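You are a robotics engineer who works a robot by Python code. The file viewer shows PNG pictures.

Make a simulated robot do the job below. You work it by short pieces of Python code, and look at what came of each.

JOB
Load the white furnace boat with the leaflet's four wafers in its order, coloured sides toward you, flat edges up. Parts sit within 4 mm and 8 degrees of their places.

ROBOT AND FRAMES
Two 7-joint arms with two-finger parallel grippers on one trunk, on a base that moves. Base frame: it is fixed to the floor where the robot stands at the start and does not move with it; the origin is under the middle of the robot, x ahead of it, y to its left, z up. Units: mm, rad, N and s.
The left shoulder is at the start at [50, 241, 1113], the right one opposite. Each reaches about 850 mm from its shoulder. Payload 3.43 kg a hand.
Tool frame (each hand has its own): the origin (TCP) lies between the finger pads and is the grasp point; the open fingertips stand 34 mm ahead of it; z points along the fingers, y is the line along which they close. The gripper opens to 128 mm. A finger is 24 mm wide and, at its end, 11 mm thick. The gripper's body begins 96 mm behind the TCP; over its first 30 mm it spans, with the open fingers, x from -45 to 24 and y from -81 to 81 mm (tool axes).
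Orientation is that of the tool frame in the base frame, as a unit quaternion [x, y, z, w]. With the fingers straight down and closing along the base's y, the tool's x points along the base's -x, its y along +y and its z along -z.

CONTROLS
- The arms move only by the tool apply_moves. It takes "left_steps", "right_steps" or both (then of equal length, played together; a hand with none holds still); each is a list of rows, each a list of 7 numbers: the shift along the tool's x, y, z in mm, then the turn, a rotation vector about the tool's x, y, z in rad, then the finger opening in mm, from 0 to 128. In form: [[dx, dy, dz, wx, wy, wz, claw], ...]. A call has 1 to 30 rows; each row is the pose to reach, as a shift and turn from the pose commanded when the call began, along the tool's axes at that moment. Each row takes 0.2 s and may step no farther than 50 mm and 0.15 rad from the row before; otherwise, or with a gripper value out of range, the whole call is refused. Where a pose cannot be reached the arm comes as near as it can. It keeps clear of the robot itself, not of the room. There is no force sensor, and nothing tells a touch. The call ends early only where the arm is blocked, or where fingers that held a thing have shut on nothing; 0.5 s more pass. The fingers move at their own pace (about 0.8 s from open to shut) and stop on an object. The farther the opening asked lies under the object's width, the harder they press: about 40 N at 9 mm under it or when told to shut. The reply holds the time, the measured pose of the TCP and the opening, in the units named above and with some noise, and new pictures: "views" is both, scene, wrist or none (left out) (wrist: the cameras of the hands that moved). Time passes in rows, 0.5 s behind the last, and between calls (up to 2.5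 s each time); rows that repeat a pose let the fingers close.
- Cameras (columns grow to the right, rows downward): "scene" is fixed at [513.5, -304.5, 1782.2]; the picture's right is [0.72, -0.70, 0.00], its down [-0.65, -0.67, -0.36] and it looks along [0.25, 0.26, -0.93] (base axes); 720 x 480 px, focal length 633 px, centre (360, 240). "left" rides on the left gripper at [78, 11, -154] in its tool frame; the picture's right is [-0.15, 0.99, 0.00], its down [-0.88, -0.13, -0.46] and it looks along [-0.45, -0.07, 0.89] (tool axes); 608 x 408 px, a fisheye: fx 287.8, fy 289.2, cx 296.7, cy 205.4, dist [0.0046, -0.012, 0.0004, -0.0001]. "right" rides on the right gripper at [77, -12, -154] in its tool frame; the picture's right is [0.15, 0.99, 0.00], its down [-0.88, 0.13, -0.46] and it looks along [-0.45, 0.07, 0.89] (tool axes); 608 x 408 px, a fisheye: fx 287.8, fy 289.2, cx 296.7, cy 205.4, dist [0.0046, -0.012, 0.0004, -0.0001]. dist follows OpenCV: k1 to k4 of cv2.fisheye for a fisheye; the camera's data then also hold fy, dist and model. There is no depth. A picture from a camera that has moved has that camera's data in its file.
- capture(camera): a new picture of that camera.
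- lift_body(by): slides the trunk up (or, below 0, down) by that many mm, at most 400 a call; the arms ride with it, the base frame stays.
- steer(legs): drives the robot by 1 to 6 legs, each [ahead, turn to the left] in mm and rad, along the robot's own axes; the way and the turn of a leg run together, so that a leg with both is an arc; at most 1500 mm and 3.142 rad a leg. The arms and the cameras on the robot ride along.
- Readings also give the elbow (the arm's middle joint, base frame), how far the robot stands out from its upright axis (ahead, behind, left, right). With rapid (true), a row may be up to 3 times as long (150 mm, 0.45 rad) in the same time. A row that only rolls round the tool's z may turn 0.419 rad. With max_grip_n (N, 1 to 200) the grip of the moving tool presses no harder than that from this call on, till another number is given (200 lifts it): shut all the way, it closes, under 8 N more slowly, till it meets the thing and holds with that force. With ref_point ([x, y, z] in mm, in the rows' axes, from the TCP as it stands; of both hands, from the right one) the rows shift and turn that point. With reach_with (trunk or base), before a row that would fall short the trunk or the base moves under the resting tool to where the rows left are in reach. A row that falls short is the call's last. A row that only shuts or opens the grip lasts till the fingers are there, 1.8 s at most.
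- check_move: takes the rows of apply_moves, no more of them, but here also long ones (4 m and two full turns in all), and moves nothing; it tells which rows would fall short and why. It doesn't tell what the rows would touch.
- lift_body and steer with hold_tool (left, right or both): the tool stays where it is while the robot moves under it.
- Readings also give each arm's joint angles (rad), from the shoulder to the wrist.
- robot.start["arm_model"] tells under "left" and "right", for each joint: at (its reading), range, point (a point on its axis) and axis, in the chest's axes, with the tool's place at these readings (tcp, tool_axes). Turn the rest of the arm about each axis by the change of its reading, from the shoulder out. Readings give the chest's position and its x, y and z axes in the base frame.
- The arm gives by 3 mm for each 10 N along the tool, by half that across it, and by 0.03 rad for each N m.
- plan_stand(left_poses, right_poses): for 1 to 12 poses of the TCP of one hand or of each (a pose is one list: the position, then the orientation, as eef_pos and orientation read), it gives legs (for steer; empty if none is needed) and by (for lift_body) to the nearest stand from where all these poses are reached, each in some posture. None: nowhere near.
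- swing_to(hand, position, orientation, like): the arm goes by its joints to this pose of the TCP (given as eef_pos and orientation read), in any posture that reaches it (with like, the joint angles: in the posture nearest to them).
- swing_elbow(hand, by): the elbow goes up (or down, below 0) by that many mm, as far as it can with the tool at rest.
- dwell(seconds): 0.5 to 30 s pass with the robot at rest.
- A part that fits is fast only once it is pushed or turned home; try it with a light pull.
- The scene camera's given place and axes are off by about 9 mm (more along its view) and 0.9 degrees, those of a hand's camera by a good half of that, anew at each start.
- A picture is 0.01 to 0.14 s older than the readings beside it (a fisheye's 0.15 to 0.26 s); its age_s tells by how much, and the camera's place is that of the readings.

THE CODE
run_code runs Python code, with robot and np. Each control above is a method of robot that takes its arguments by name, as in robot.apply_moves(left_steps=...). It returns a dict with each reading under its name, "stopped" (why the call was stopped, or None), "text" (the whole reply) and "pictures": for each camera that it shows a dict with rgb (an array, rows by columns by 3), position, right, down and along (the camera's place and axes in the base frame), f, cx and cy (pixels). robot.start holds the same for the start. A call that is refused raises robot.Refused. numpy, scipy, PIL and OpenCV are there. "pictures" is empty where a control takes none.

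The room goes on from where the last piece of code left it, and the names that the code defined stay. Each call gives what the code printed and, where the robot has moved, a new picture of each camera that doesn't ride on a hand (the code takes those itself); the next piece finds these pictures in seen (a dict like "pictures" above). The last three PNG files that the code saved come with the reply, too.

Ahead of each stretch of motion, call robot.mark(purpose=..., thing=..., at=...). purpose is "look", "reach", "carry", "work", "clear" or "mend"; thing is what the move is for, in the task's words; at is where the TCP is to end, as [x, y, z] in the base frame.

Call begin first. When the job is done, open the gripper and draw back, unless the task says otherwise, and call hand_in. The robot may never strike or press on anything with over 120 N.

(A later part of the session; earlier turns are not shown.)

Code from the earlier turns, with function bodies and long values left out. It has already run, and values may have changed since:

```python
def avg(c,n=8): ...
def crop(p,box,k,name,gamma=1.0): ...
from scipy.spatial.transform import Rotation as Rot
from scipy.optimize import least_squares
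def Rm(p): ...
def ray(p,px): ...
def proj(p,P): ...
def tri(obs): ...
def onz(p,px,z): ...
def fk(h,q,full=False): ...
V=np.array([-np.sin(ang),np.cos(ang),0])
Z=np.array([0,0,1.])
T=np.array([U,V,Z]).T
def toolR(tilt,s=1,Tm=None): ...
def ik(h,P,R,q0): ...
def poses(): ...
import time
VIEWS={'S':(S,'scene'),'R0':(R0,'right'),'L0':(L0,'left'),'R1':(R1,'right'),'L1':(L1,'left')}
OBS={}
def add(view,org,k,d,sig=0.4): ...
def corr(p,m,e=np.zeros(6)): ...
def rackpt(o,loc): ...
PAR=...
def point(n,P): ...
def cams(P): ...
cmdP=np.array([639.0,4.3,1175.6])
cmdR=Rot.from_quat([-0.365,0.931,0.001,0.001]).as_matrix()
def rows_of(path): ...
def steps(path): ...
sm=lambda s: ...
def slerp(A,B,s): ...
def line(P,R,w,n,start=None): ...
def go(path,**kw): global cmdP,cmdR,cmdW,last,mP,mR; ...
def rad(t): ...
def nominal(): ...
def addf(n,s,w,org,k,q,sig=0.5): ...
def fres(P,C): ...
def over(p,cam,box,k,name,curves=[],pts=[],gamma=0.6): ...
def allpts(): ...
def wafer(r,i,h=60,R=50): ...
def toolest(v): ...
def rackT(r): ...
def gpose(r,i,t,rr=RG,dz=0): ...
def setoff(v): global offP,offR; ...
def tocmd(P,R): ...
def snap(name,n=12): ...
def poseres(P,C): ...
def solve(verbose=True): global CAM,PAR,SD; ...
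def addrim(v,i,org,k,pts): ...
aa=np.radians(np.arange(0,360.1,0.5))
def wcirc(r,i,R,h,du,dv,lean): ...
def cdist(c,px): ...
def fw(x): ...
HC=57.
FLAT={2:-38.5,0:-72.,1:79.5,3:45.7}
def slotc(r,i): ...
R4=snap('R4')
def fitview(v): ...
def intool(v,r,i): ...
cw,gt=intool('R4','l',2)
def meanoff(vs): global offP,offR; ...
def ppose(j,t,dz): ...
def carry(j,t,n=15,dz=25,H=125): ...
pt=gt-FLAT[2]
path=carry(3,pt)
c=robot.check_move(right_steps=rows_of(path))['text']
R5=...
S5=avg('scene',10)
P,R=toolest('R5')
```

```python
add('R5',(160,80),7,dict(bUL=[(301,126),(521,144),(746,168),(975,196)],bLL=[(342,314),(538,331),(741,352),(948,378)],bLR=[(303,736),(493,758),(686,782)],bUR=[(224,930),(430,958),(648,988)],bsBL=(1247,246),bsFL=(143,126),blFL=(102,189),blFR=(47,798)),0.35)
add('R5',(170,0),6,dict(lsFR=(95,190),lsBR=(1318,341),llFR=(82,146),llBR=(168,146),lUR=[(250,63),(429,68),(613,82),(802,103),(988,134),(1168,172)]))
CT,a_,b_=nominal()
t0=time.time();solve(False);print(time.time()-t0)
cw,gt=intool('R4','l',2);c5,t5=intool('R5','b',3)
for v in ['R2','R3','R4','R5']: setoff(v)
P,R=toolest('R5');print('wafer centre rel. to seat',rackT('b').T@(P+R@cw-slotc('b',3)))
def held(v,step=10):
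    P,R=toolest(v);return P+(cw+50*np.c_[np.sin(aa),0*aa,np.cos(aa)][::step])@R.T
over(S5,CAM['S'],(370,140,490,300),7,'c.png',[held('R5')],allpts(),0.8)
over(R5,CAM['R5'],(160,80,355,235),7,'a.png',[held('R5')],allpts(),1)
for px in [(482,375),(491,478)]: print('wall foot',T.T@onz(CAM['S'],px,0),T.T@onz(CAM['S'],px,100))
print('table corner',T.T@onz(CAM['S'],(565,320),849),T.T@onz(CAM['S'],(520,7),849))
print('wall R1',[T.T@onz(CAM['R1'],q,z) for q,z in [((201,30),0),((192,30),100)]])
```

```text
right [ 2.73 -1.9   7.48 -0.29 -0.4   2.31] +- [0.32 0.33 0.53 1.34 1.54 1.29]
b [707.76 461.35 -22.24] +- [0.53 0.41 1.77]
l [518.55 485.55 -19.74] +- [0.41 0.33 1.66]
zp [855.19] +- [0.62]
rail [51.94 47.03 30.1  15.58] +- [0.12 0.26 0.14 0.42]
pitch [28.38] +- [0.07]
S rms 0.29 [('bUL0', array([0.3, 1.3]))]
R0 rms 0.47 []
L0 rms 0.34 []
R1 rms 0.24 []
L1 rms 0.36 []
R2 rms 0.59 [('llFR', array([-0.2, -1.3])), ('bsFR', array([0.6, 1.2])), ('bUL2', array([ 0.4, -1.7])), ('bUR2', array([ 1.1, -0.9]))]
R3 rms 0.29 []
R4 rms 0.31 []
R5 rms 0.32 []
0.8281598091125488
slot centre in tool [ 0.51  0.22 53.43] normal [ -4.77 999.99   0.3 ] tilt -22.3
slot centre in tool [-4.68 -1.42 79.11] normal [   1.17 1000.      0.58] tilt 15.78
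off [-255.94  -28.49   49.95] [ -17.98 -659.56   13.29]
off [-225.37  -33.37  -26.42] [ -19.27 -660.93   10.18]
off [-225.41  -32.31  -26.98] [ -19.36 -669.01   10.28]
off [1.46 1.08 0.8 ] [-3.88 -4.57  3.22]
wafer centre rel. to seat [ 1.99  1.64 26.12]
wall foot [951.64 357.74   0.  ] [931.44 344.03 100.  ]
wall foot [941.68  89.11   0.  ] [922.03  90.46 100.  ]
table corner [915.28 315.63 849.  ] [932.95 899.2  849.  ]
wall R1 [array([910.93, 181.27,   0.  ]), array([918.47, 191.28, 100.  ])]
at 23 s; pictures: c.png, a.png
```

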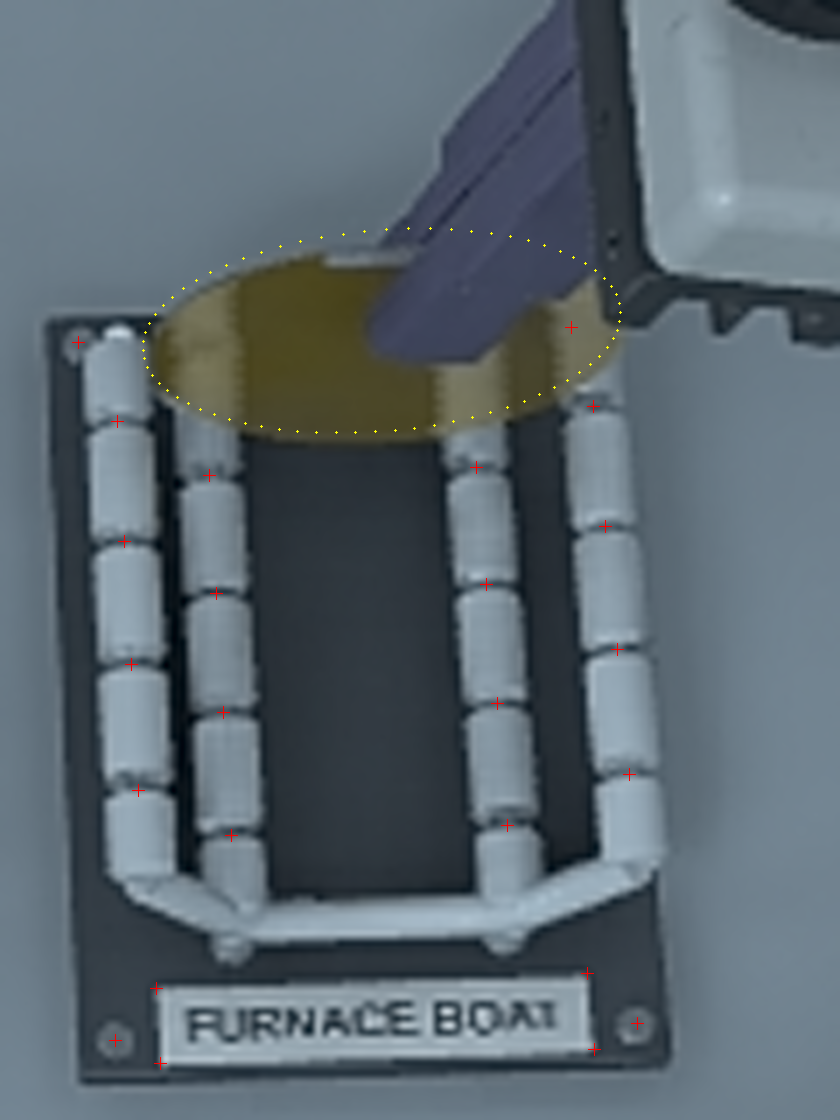

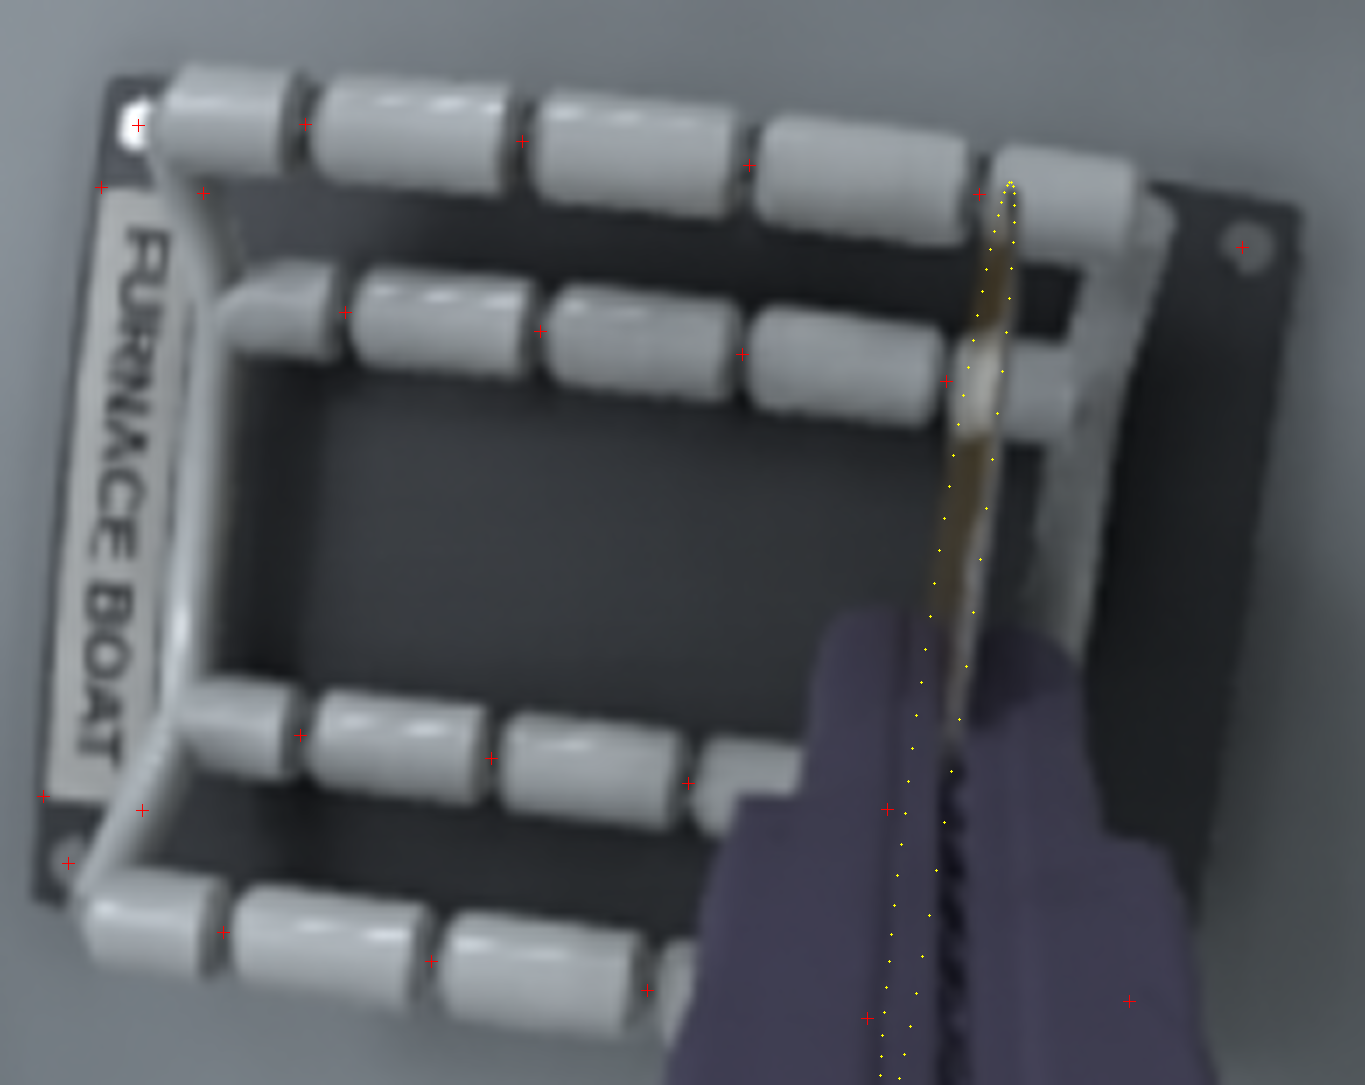

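```python
def lower(v,j,t,dz=0.8,n=7):
    setoff(v);P1,R1_=tocmd(*ppose(j,t,dz));c0=cmdP+cmdR@cw;c1=P1+R1_@cw;out=[]
    for k in range(1,n+1):
        a=sm(k/2);c=c0+(c1-c0)*np.array([a,a,sm(k/n)]);R=slerp(cmdR,R1_,a);out.append((c-R@cw,R,0))
    return out
pt=gt-FLAT[2]
path=lower('R5',3,pt)
robot.mark(purpose='carry',thing='yellow wafer',at=list(map(float,path[-1][0])))
go(path)
R6=snap('R6');S6=avg('scene',10)
crop(R6,(150,60,360,240),7,'a.png',1.0)
over(S6,CAM['S'],(370,140,490,300),7,'c.png',[wafer('b',3,HC)],allpts(),0.8)
```

```text
off [1.46 1.08 0.8 ] [-3.88 -4.57  3.22]
t 24.7 stopped None uvz [723.36 503.53 963.7 ] dP [0.72 1.28 0.34] dR mrad [ 1.81 -4.11  3.03] w 0.5 q [1.731, 1.075, -1.852, 1.316, -1.178, 1.41, -1.449] elbow [ 811.81  199.64 1220.8 ] chest [236.7, -171.8, 1202.0]
at 25 s; pictures: scene, a.png, c.png
```

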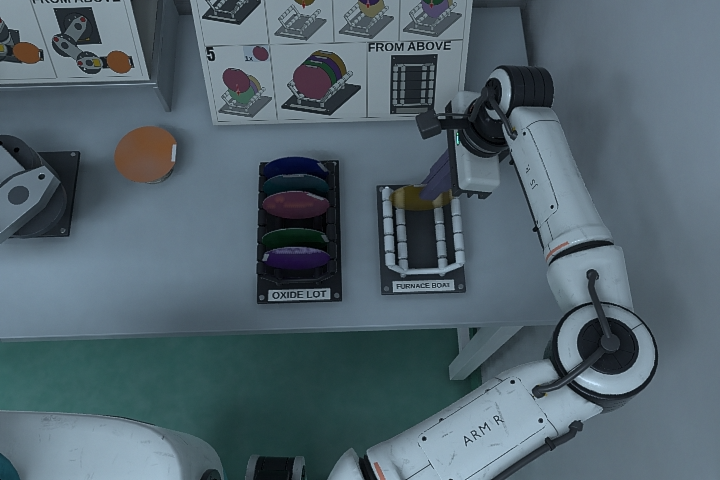

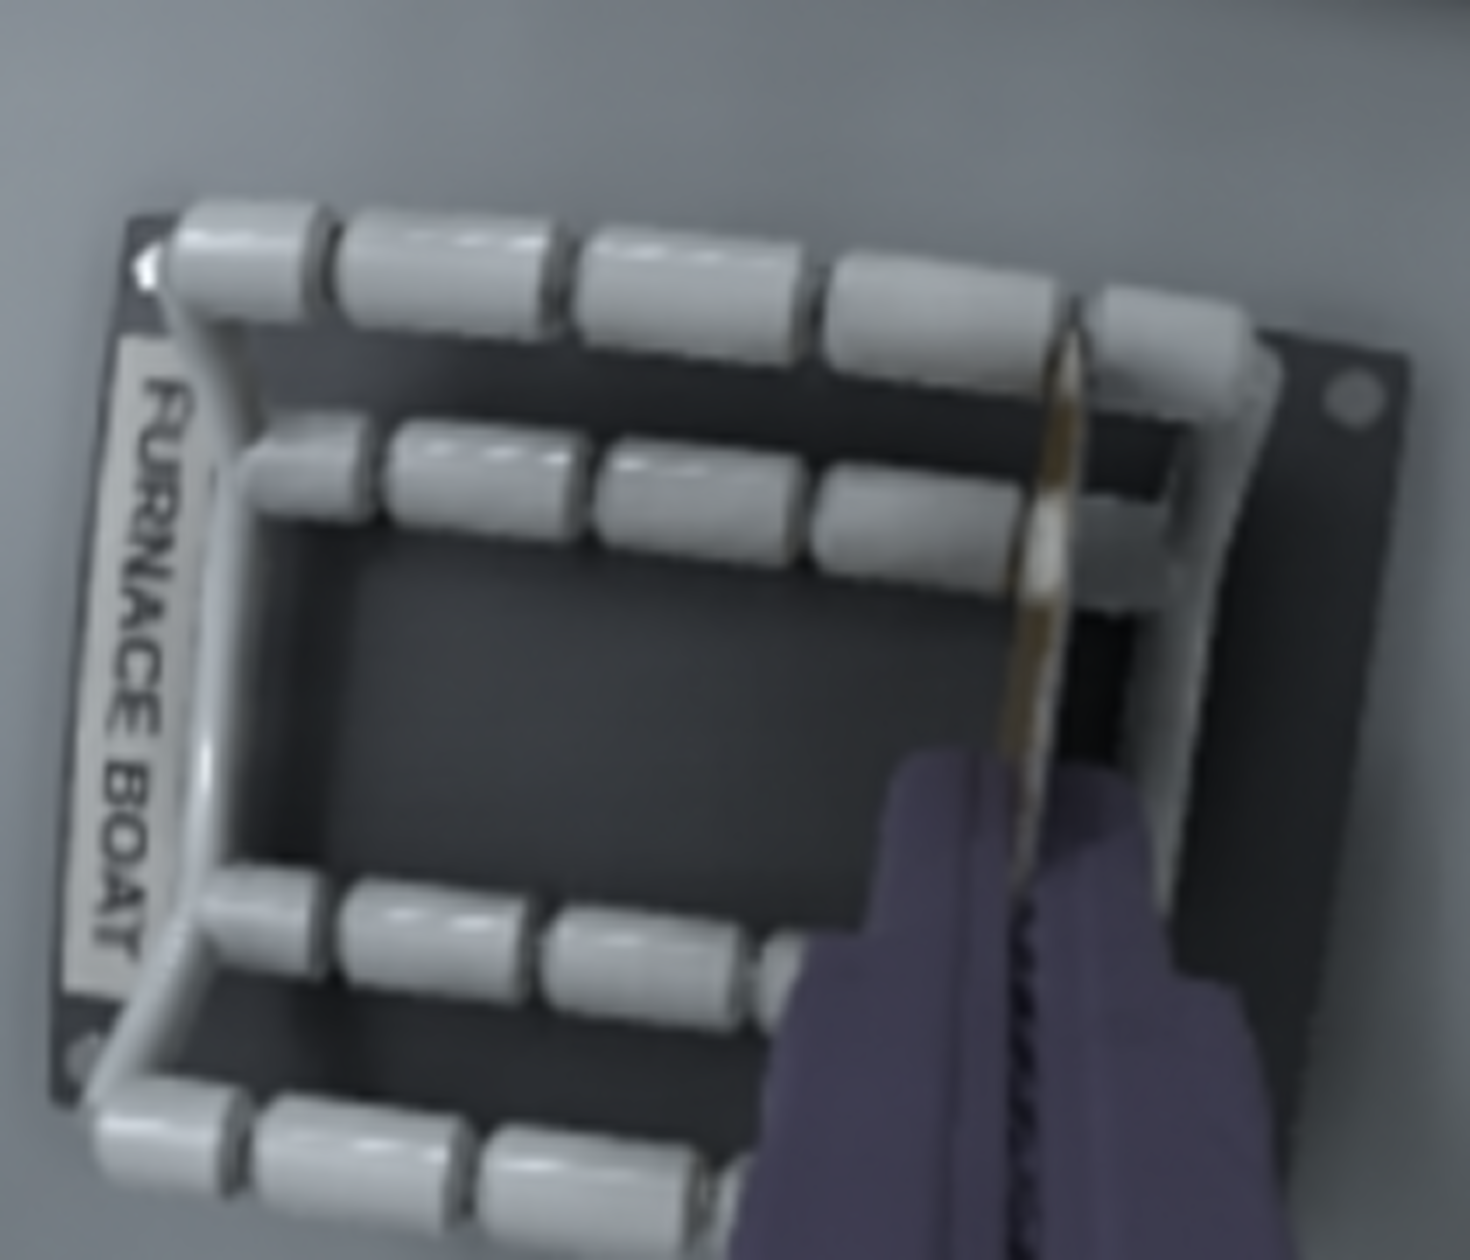

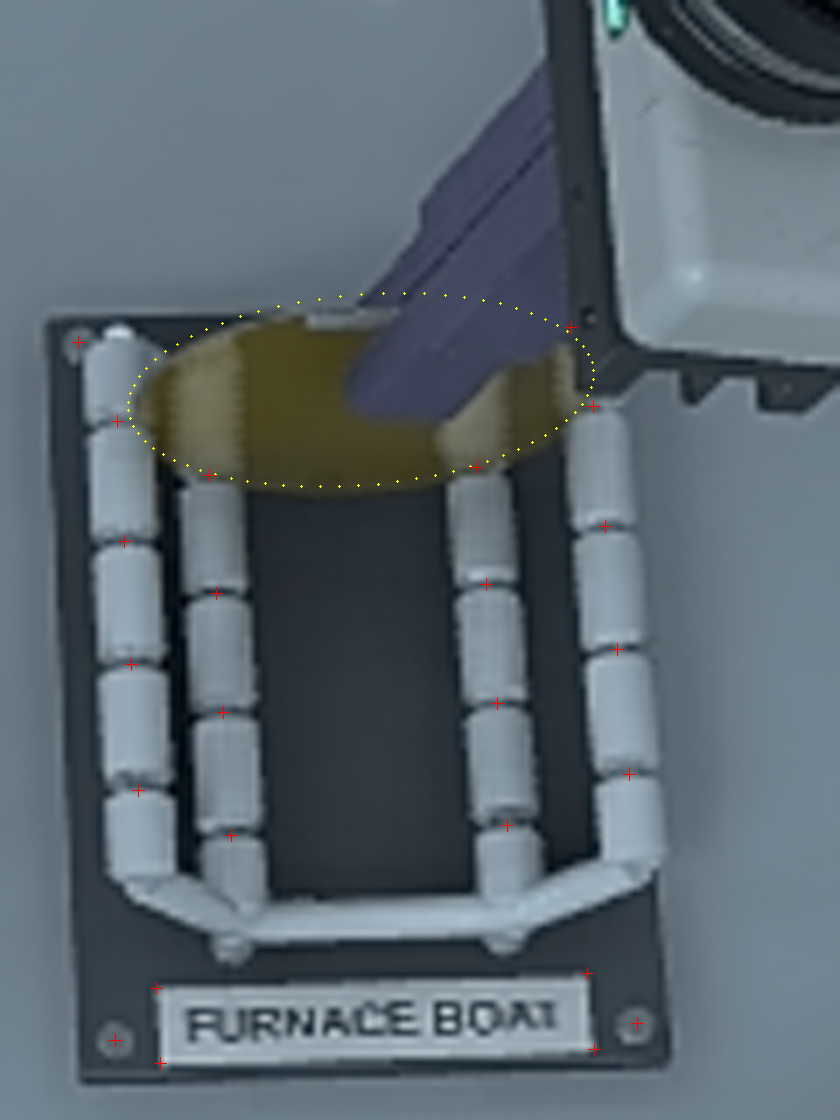

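```python
add('R6',(150,60),7,dict(bUL=[(330,263),(563,284),(815,311),(1075,344)],bLL=[(378,470),(590,492),(809,515)],bLR=[(332,925),(535,950),(750,980)],bUR=[(245,1143),(472,1178),(706,1213)],bsBL=(1353,397),blFL=(123,337),blFR=(63,989)),0.35)
fitview('R6');intool('R6','b',3)
def seat(v,j):
    P,R=toolest(v);print('wafer centre rel. to seat',rackT('b').T@(P+R@cw-slotc('b',j)))
seat('R6',3);setoff('R6')
def back(i,t,n=16,w=16,rr=98,a0=120,a1=(60,60)):
    P1,R1_=tocmd(*gpose('l',i,t,rr));tip=np.array([0,0,34.])
    c0=T.T@(cmdP+cmdR@tip);c1=T.T@(P1+R1_@tip);d0=-T.T@cmdR[:,2];d1=-T.T@R1_[:,2];out=[]
    for k in range(1,n+1):
        s=sm(k/n);b=np.array([(1-s)**3,3*s*(1-s)**2,3*s*s*(1-s),s**3])
        c=b@np.array([c0,c0+d0*a0*0.5+Z*a0*0.5,c1+d1*a1[0]+Z*a1[1],c1])
        a=sm((s-0.22)/0.7);c[1]=c0[1]*(1-a)+c1[1]*a
        R=slerp(cmdR,R1_,sm((k/n-0.05)/0.95));out.append((T@c-R@tip,R,w))
    return out
def clear(path):
    o=[]
    for P,R,w in path:
        pts=np.array([T.T@(P+R@np.array([x,0,z])) for x in(-12,0,12) for z in(34,0,-40)])
        o.append([np.hypot(pts[:,0]-PAR[r][0],pts[:,2]-PAR['zp'][0]-HC).min()-50 for r in 'bl']+list(T.T@P))
    print(np.array(o).T.round(0))
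meanoff(['R2','R3','R4'])
g=-49
path=back(0,g,n=15,a1=(45,60));print(steps(path).max(0));clear(path)
print(robot.check_move(right_steps=rows_of(path))['text'])
def qat(P,R,q0):
    Rb=np.array(last['chest axes']).T;pb=np.array(last['chest position']);q,e,m=ik('right',Rb.T@(P-pb),Rb.T@R,np.array(q0));print(q,round(e,1),round(m,2),'elbow',T.T@(Rb@fk('right',q,True)[2][3]+pb))
qat(*path[-1][:2],last['right_joint angles']);qat(*gpose('l',0,g,dz=50),last['right_joint angles']);qat(*gpose('b',2,23,dz=25),last['right_joint angles'])
```

```text
R6 e [ 0.12  0.   -2.85 -2.84 -3.83  0.5 ] rms 0.35 []
slot centre in tool [-1.89  0.24 56.23] normal [  -0.18 1000.     -0.02] tilt 16.29
wafer centre rel. to seat [-1.52 -0.01  3.36]
off [0.02 1.1  3.34] [-3.8  -2.99  3.4 ]
[50.03  0.13]
[[ -27.  -16.   -2.   15.   36.   61.   91.  123.  153.  176.  189.  193.  191.  188.  187.]
 [ 135.  137.  137.  132.  120.  101.   79.   60.   48.   43.   39.   33.   25.   18.   15.]
 [ 723.  722.  717.  704.  679.  643.  600.  553.  511.  477.  455.  445.  442.  442.  443.]
 [ 502.  502.  502.  502.  502.  496.  482.  463.  443.  428.  420.  417.  416.  416.  416.]
 [ 967.  978.  994. 1013. 1031. 1044. 1052. 1053. 1046. 1034. 1019. 1003.  989.  980.  977.]]
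every row is in reach
[ 1.92 -0.12 -2.17  1.6  -1.29  1.81 -0.13] 0.0 0.2 elbow [ 507.21  356.63 1297.08]
[ 2.01 -0.02 -2.2   1.71 -1.28  1.78 -0.16] 0.0 0.23 elbow [ 536.67  348.46 1322.66]
[ 1.56  1.19 -1.56  1.35 -1.18  1.54 -1.47] 0.0 0.47 elbow [ 825.59  172.36 1201.4 ]
at 25 s; pictures: scene
```

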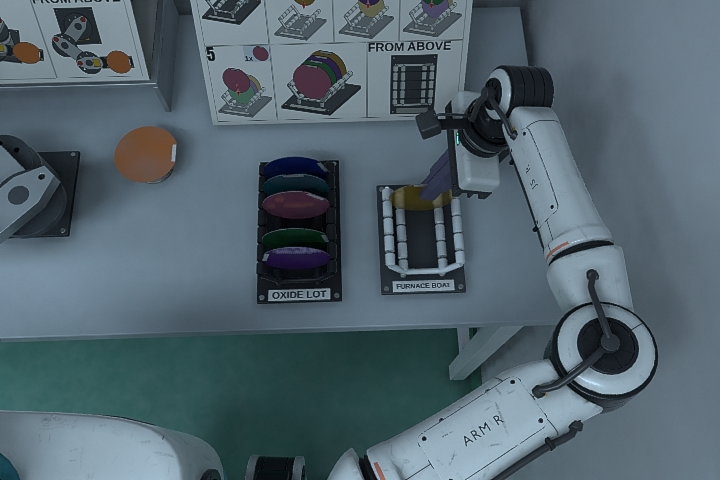

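```python
PAR['pitch']=np.array([28.3,28.3])
def slotc(r,i): return rackpt(PAR[r],[0.4 if r=='l' else 0,(i-1.5)*PAR['pitch'][0] if r=='b' else (i-2.5)*PAR['pitch'][1],PAR['zp'][0]+HC])
CT,a_,b_=nominal();solve(False)
cw,gt=intool('R4','l',2);seat('R5',3);seat('R6',3)
for v in ['R2','R3','R4','R5','R6']:
    p=VIEWS[v][0];P,R=toolest(v);print(v,T.T@(P-p['cmd'][0]),T.T@(P-p['tool'][0]),PAR['e_'+v])
for v in ['R5','R6']:
    print([(n,(proj(CAM[v],point(n,PAR))[0]-o[0]).round(1).tolist()) for (vv,n),o in OBS.items() if vv==v])
```

```text
right [ 2.7  -1.66  7.27  0.46 -0.57  2.82] +- [0.3  0.32 0.53 1.3  1.45 1.25]
b [707.94 461.37 -22.34] +- [0.42 0.35 1.57]
l [518.58 485.76 -20.15] +- [0.38 0.31 1.57]
zp [854.51] +- [0.57]
rail [51.82 46.94 29.99 15.57] +- [0.11 0.25 0.11 0.38]
pitch [28.35 28.53] +- [0.08 0.07]
S rms 0.3 [('bUL0', array([0.4, 1.3]))]
R0 rms 0.48 []
L0 rms 0.34 []
R1 rms 0.26 []
L1 rms 0.37 []
R2 rms 0.6 [('llFR', array([-0.2, -1.3])), ('bsFR', array([0.6, 1.3])), ('bUL2', array([ 0.3, -1.8])), ('bUR2', array([ 1.1, -1. ]))]
R3 rms 0.28 []
R4 rms 0.3 []
R5 rms 0.32 []
R6 rms 0.34 [('bUL1', array([ 0.9, -0.4]))]
slot centre in tool [ 0.64  0.23 53.87] normal [ -5.12 999.99   0.9 ] tilt -22.31
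wafer centre rel. to seat [ 1.91  1.77 25.73]
wafer centre rel. to seat [-1.53 -0.15  1.92]
R2 [ 0.96  0.45 -0.48] [0.76 1.42 0.49] [-0.28  1.2   0.15  0.44  3.28 -0.58]
R3 [ 0.38 -0.62 -0.31] [-0.88 -0.55 -0.75] [-0.75 -1.77 -0.42  2.27 -0.74  0.95]
R4 [ 0.31 -0.76 -0.88] [ 0.26  0.1  -1.61] [-0.6  -1.14  0.15  1.89  0.23  1.83]
R5 [1.79 1.15 0.11] [-0.06 -0.27  1.21] [-0.19  1.02 -0.88 -0.39 -1.93 -0.26]
R6 [0.45 0.8  1.58] [-0.27 -0.47  1.25] [-0.61  0.1  -1.11 -2.07 -1.49  0.81]
[('bUL0', [0.6, -0.1]), ('bUL1', [0.2, -0.2]), ('bUL2', [0.3, -0.3]), ('bUL3', [0.3, -0.1]), ('bLL0', [0.4, -0.1]), ('bLL1', [0.3, 0.2]), ('bLL2', [-0.0, 0.4]), ('bLL3', [-0.5, 0.5]), ('bLR0', [-0.3, -0.3]), ('bLR1', [-0.3, -0.1]), ('bLR2', [0.2, 0.1]), ('bUR0', [-0.1, 0.1]), ('bUR1', [0.1, 0.2]), ('bUR2', [-0.2, 0.0]), ('bsBL', [-0.7, 0.1]), ('bsFL', [-0.7, -0.2]), ('blFL', [-0.0, -0.1]), ('blFR', [-0.4, -0.3]), ('lsFR', [-0.4, 0.3]), ('lsBR', [0.0, -0.0]), ('llFR', [-0.6, 0.7]), ('llBR', [-0.2, 0.5]), ('lUR0', [-0.1, -0.1]), ('lUR1', [-0.1, -0.1]), ('lUR2', [0.2, -0.2]), ('lUR3', [0.2, 0.0]), ('lUR4', [0.4, -0.1]), ('lUR5', [0.8, -0.1])]
[('bUL0', [0.2, -0.0]), ('bUL1', [0.9, -0.4]), ('bUL2', [0.4, -0.6]), ('bUL3', [-0.6, -0.5]), ('bLL0', [0.1, -0.0]), ('bLL1', [-0.0, -0.2]), ('bLL2', [0.0, 0.1]), ('bLR0', [-0.1, 0.3]), ('bLR1', [0.3, 0.6]), ('bLR2', [0.1, 0.2]), ('bUR0', [-0.1, 0.5]), ('bUR1', [-0.3, 0.2]), ('bUR2', [-0.0, -0.2]), ('bsBL', [-0.1, 0.3]), ('blFL', [-0.4, -0.3]), ('blFR', [-0.4, 0.2])]
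at 25 s; pictures: none, as the robot has not moved
```

```python
P=cmdP+T@np.array([0.9,0,-1.0])
robot.mark(purpose='clear',thing='yellow wafer',at=list(map(float,P)))
go([(P,cmdR,0),(P,cmdR,16)])
if last['right_width']>12:
    meanoff(['R2','R3','R4'])
    path=back(0,g,n=16,a1=(45,60));print(steps(path).max(0))
    robot.mark(purpose='reach',thing='purple wafer',at=list(map(float,gpose('l',0,g)[0])))
    go(path)
    R7=snap('R7');S7=avg('scene',12)
    over(R7,CAM['R7'],(200,60,500,320),5,'a.png',[wafer('l',0,HC)],allpts(),0.6)
    over(S7,CAM['S'],(370,160,490,300),8,'c.png',[wafer('b',3,HC)],[slotc('b',3)+Z*44.3],0.8)
```

```text
t 25.6 stopped None uvz [722.9  501.36 963.4 ] dP [-0.63 -0.9   1.04] dR mrad [ 1.81 -4.11  3.03] w 16.4 q [1.728, 1.077, -1.852, 1.316, -1.178, 1.407, -1.45] elbow [ 807.93  198.41 1220.8 ] chest [236.6, -171.8, 1202.0]
[46.59  0.12]
t 29.0 stopped None uvz [443.27 417.14 975.8 ] dP [ 0.23  0.89 -0.56] dR mrad [-5.08  0.33  2.36] w 16.4 q [1.923, -0.117, -2.18, 1.592, -1.281, 1.806, -0.141] elbow [ 506.44  356.04 1297.4 ] chest [236.7, -171.8, 1202.4]
at 29 s; pictures: scene, a.png, c.png
```

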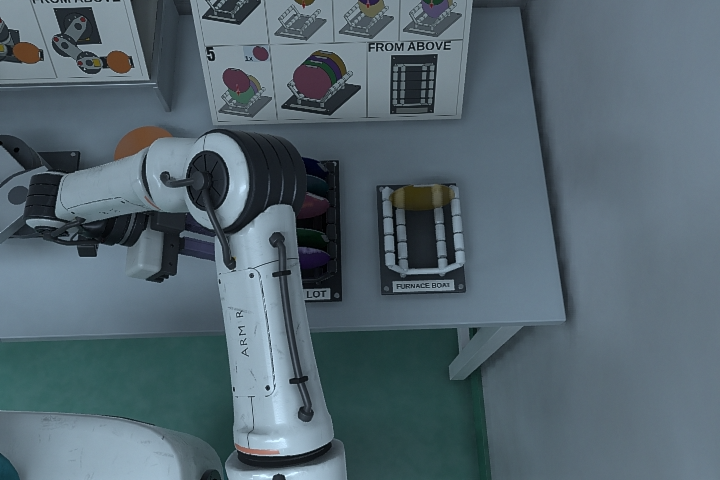

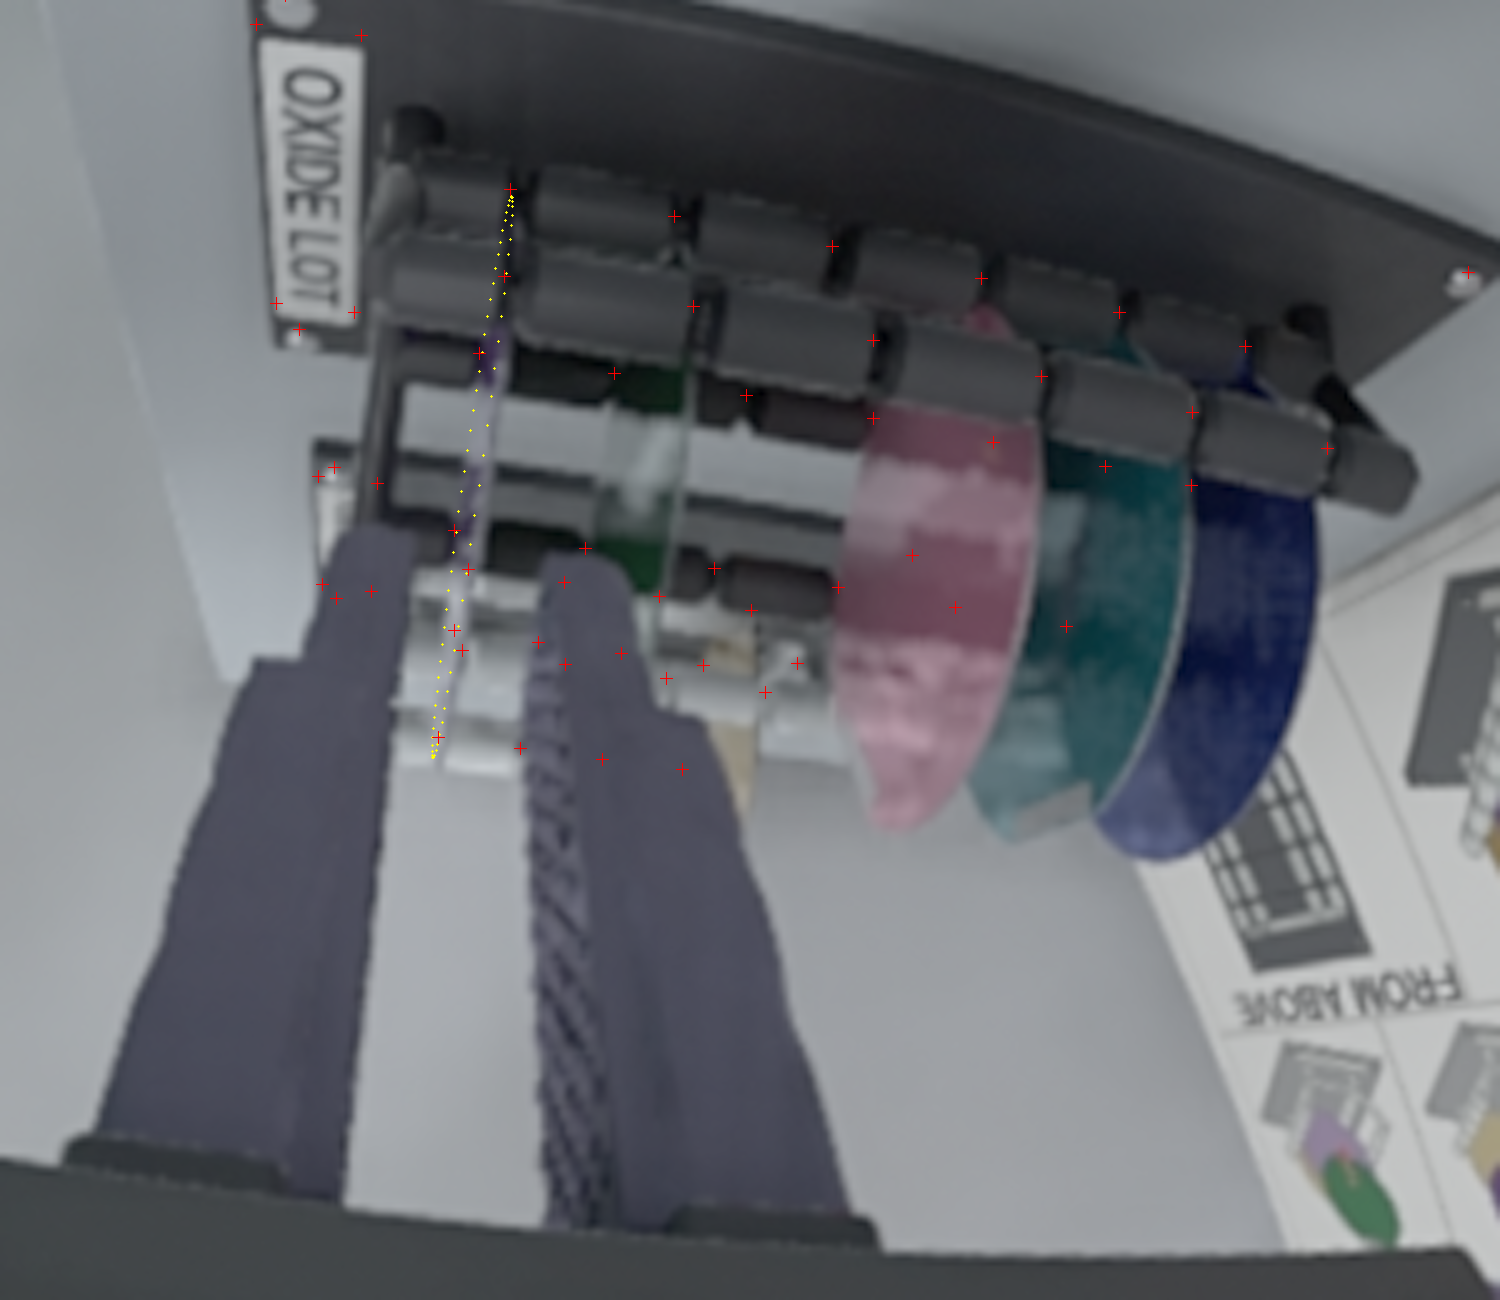

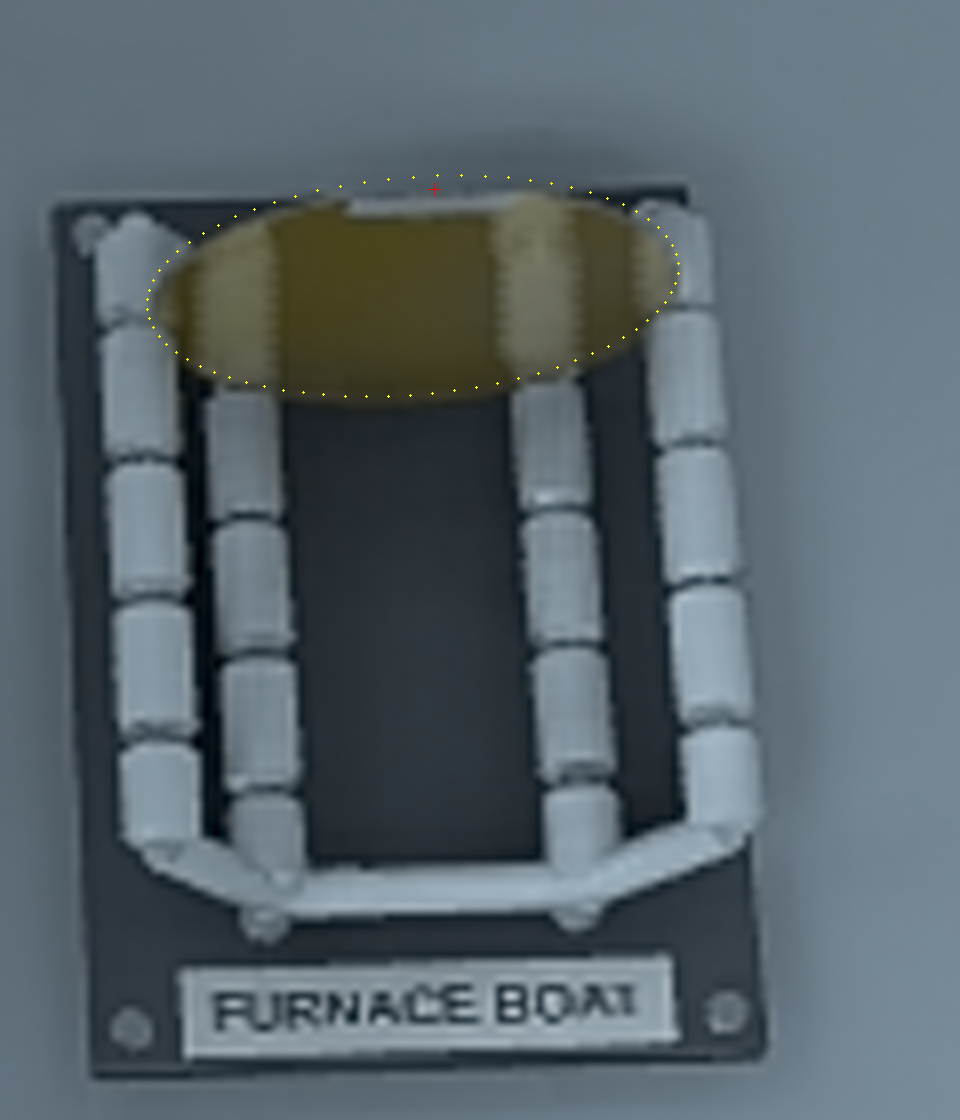

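```python
add('R7',(200,60),5,dict(lsFL=(289,11),llFL=(260,38),llBL=(364,49),llFR=(280,317),llBR=(356,325),lsFR=(299,342),lsBL=(1465,283)),0.45)
add('R7',(200,60),5,dict(lUL=[(518,293),(705,322),(882,357),(1046,392),(1195,427),(1330,461)],lLL=[(522,205),(686,231),(842,261),(988,292)]),0.6)
CT,a_,b_=nominal();solve(False);intool('R7','l',0);setoff('R7')
def wafer(r,i,h=None,R=50): return slotc(r,i)+(R*np.c_[np.sin(aa),0*aa,np.cos(aa)][::10])@rackT(r).T
over(R7,CAM['R7'],(240,55,500,245),6,'a.png',[wafer('l',i) for i in (0,1,3,4,5)],allpts()+[slotc('l',i)+rackT('l')@rad(FLAT[i]+d)*50 for i in (0,1,3) for d in(-19,19)],0.6)
```

```text
right [ 2.76 -1.73  6.93  0.4  -0.92  3.31] +- [0.29 0.32 0.53 1.27 1.41 1.18]
b [707.63 461.39 -22.95] +- [0.41 0.34 1.54]
l [518.52 485.92 -20.87] +- [0.37 0.29 1.53]
zp [855.5] +- [0.48]
rail [51.78 46.82 29.96 15.6 ] +- [0.11 0.22 0.1  0.27]
pitch [28.31 28.43] +- [0.08 0.07]
S rms 0.3 [('bUL0', array([0.3, 1.3]))]
R0 rms 0.48 []
L0 rms 0.33 []
R1 rms 0.26 []
L1 rms 0.37 []
R2 rms 0.61 [('llFR', array([-0.3, -1.3])), ('bsFR', array([0.6, 1.2])), ('bUL2', array([ 0.3, -1.8])), ('bUR2', array([ 1.1, -1. ]))]
R3 rms 0.29 []
R4 rms 0.31 []
R5 rms 0.32 []
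R6 rms 0.35 [('bUL1', array([ 0.9, -0.5]))]
R7 rms 0.47 []
slot centre in tool [-1.72  0.55 97.71] normal [  -0.62 1000.     -1.99] tilt -49.07
off [-0.55 -0.18 -1.15] [-5.04  1.53  1.91]
at 29 s; pictures: a.png
```

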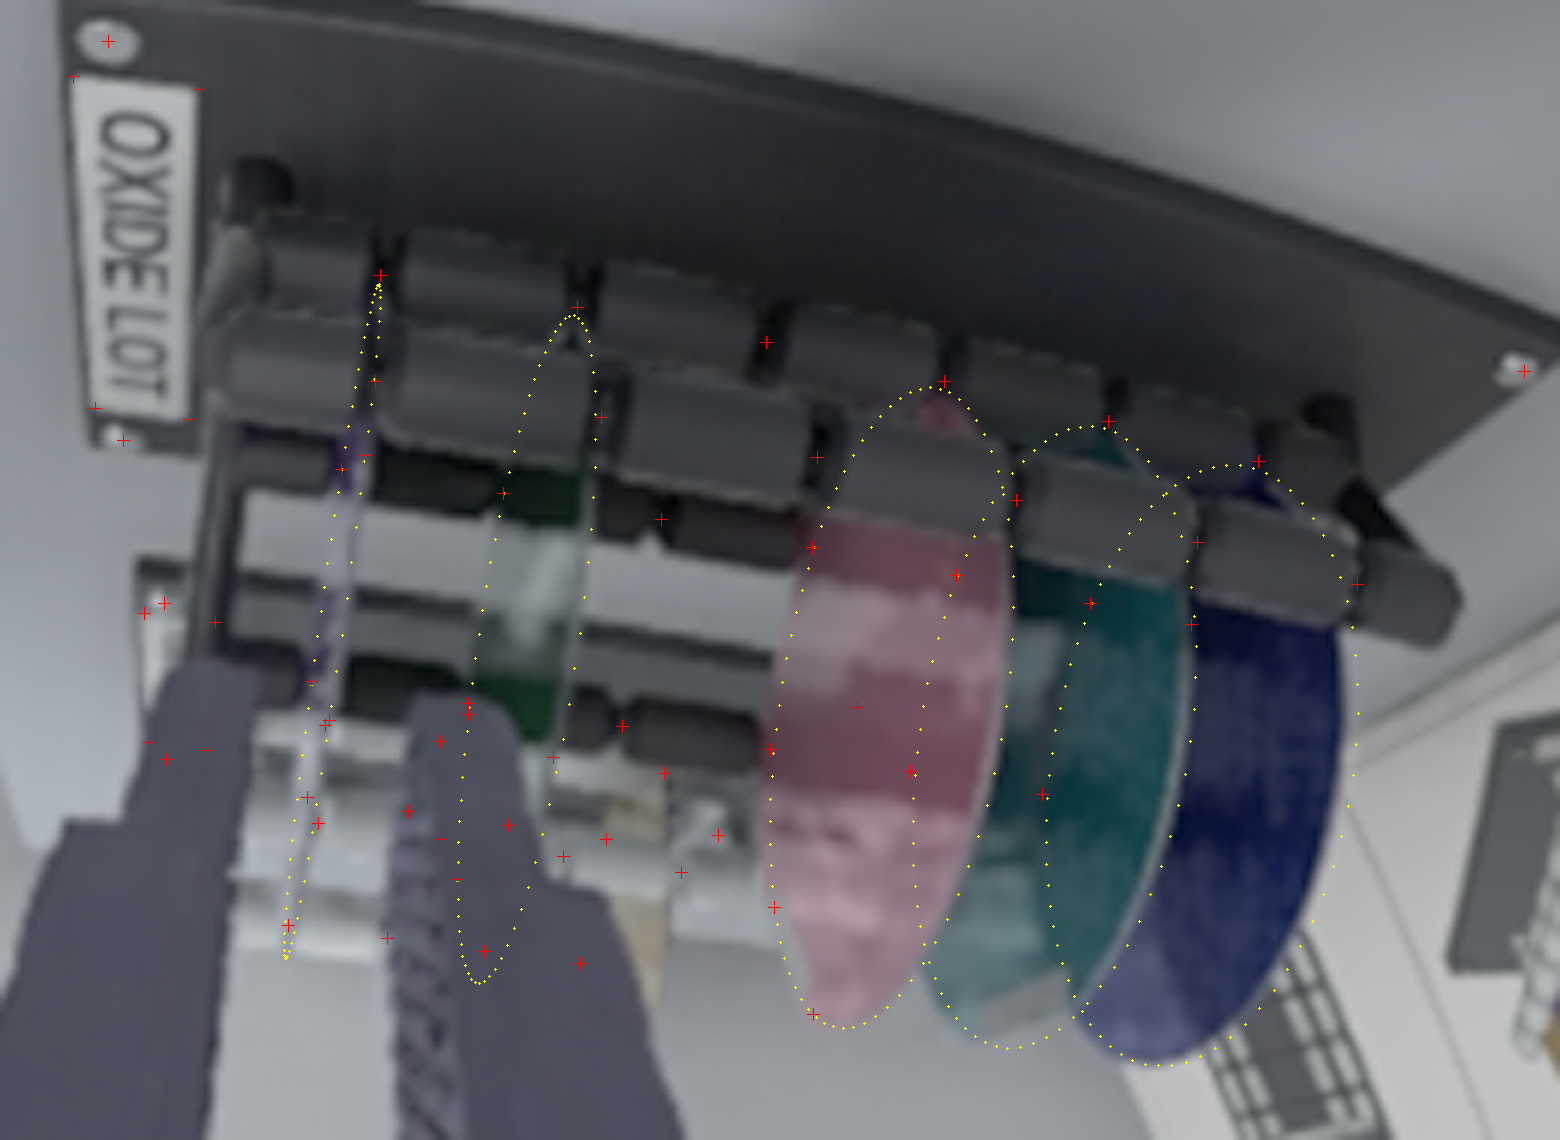

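```python
HC=56.4
P,R=tocmd(*gpose('l',0,g));P=P+V*0.5
path=line(P,R,16,5)+[(P,R,0)]
robot.mark(purpose='reach',thing='purple wafer',at=list(map(float,P)))
go(path,max_grip_n=20)
R8=snap('R8')
over(R8,CAM['R8'],(220,55,530,260),5,'a.png',[wafer('l',0)],allpts(),0.6)
```

```text
t 35.5 stopped None uvz [479.28 416.5  948.4 ] dP [1.28 0.13 0.58] dR mrad [-0.99  1.27  1.89] w 0.8 q [1.888, -0.047, -2.248, 1.663, -1.354, 1.737, -0.117] elbow [ 528.91  362.7  1285.7 ] chest [236.5, -172.0, 1202.4]
at 36 s; pictures: scene, a.png
```

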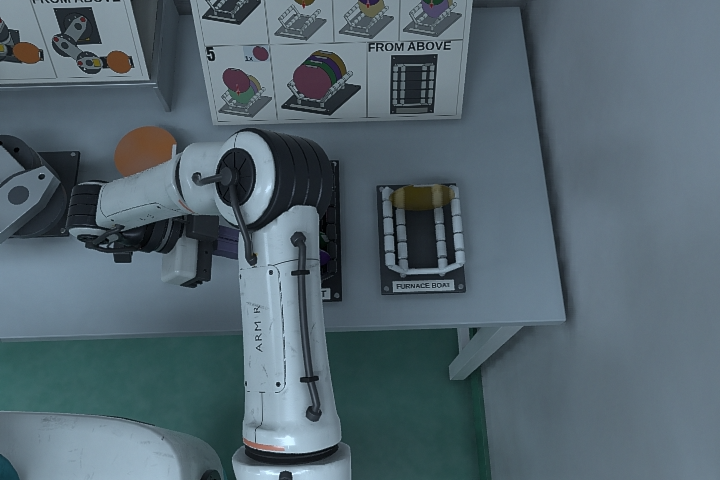

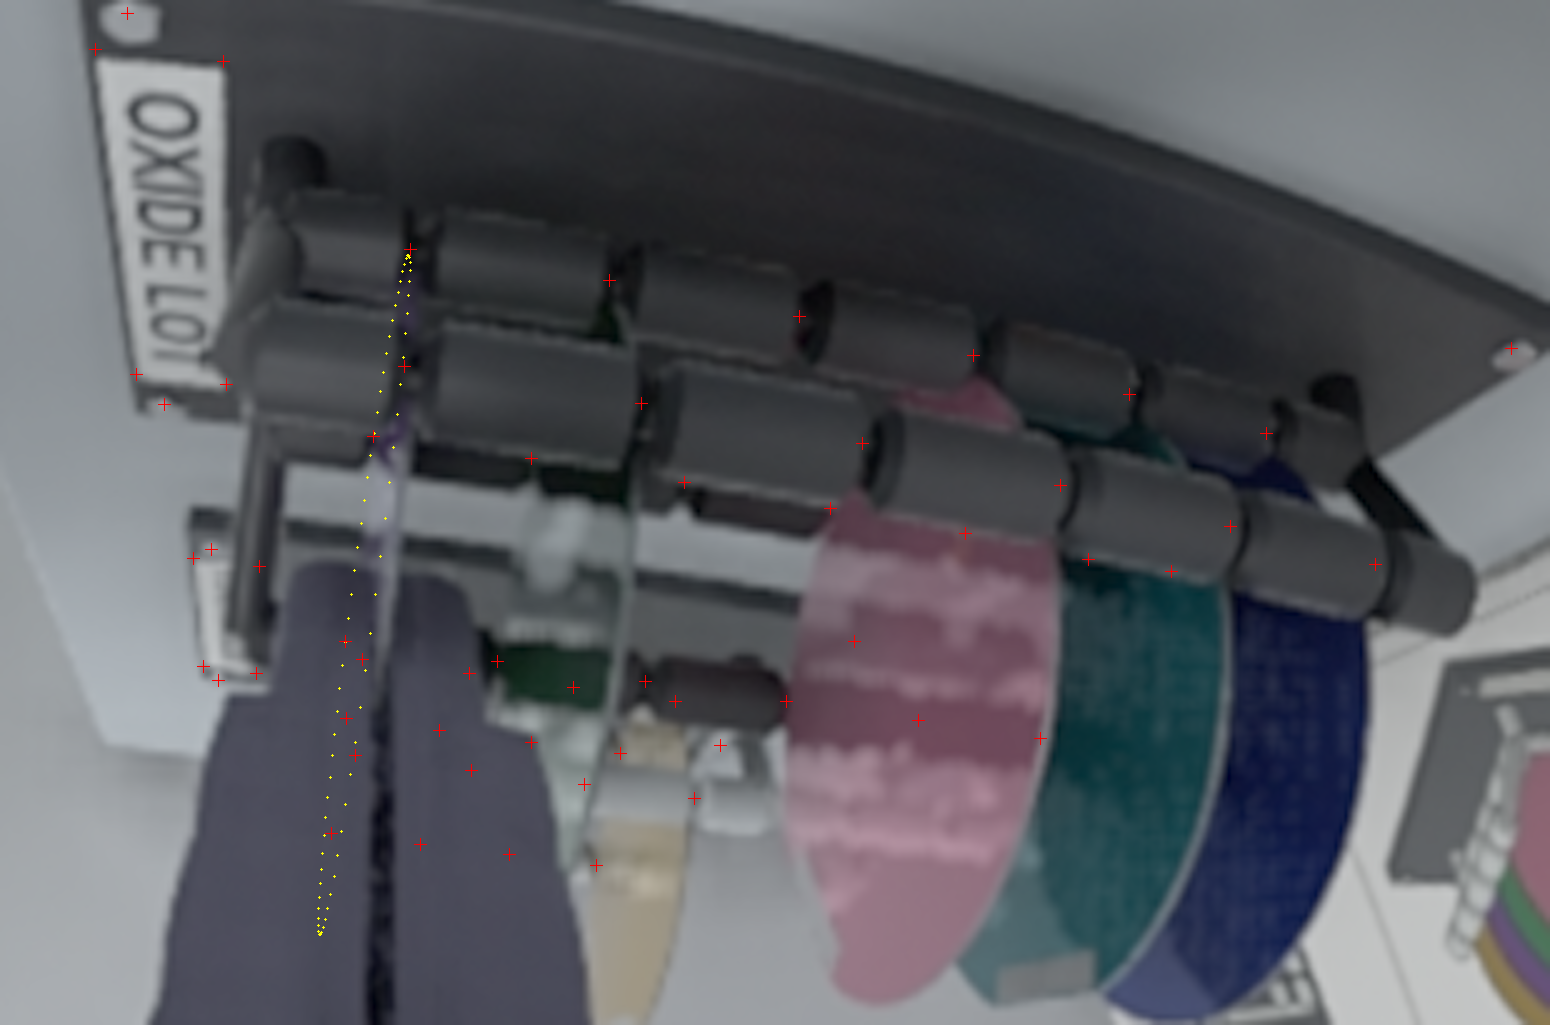

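```python
add('R8',(220,55),5,dict(lsFL=(131,21),llFL=(98,58),llBL=(224,70),llFR=(139,380),lsFR=(166,410),lsBL=(1514,355)),0.45)
add('R8',(220,55),5,dict(lUL=[(419,376),(655,415),(872,455),(1069,497),(1240,538),(1385,575)],lLL=[(422,256),(622,287),(808,322),(982,360)]),0.6)
CT,a_,b_=nominal();solve(False);cw,gt=intool('R8','l',0);setoff('R8');cw[1]=0.2
meanoff(['R5','R6']);pt=gt-FLAT[0]
path=carry(2,pt,n=18);print(steps(path).max(0));print(np.array([T.T@(P+R@cw) for P,R,w in path]).T.round(0))
c=robot.check_move(right_steps=rows_of(path))['text'];print(c)
if 'every row' in c:
    robot.mark(purpose='carry',thing='purple wafer',at=list(map(float,ppose(2,pt,0)[0])))
    go(path)
    R9=snap('R9');S9=avg('scene',10)
    over(R9,CAM['R9'],(180,90,400,260),7,'a.png',[held('R9')],allpts(),1)
    over(S9,CAM['S'],(370,150,490,300),7,'c.png',[held('R9')],[],0.8)
    over(R9,CAM['R9'],(190,0,440,100),6,'b.png',[],allpts(),0.5)
```

```text
right [ 2.83 -1.63  6.72  0.02 -1.68  3.38] +- [0.29 0.31 0.53 1.24 1.38 1.11]
b [707.47 461.34 -23.34] +- [0.4  0.33 1.51]
l [518.45 486.03 -21.19] +- [0.37 0.28 1.5 ]
zp [856.18] +- [0.43]
rail [51.78 46.8  29.98 15.35] +- [0.11 0.2  0.1  0.21]
pitch [28.31 28.36] +- [0.08 0.07]
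S rms 0.3 [('bUL0', array([0.3, 1.3]))]
R0 rms 0.49 []
L0 rms 0.33 []
R1 rms 0.26 []
L1 rms 0.36 []
R2 rms 0.61 [('llFR', array([-0.3, -1.3])), ('bsFR', array([0.6, 1.2])), ('bUL2', array([ 0.3, -1.7])), ('bUR2', array([ 1.1, -1. ]))]
R3 rms 0.3 []
R4 rms 0.33 []
R5 rms 0.32 []
R6 rms 0.36 []
R7 rms 0.4 []
R8 rms 0.43 []
slot centre in tool [-0.12 -0.23 50.78] normal [  3.32 999.99   2.29] tilt -49.05
off [ 0.93 -0.31 -2.05] [-1.05  0.53  1.14]
[33.89  0.14]
[[ 516.  517.  519.  524.  532.  546.  565.  587.  612.  636.  659.  677.  691.  700.  704.  706.  707.  707.]
 [ 416.  416.  416.  416.  416.  415.  415.  416.  424.  437.  452.  464.  472.  475.  475.  475.  475.  475.]
 [ 917.  926.  938.  953.  970.  985.  998. 1007. 1011. 1010. 1004.  994.  982.  968.  956.  946.  939.  936.]]
every row is in reach
t 39.7 stopped None uvz [729.05 474.24 982.5 ] dP [ 2.42  0.39 -0.71] dR mrad [-2.15  2.05  0.85] w 0.6 q [1.918, 1.154, -2.082, 1.354, -0.981, 1.391, -1.546] elbow [ 821.23  177.25 1243.3 ] chest [236.4, -172.3, 1203.1]
at 40 s; pictures: scene, a.png, c.png, b.png
```

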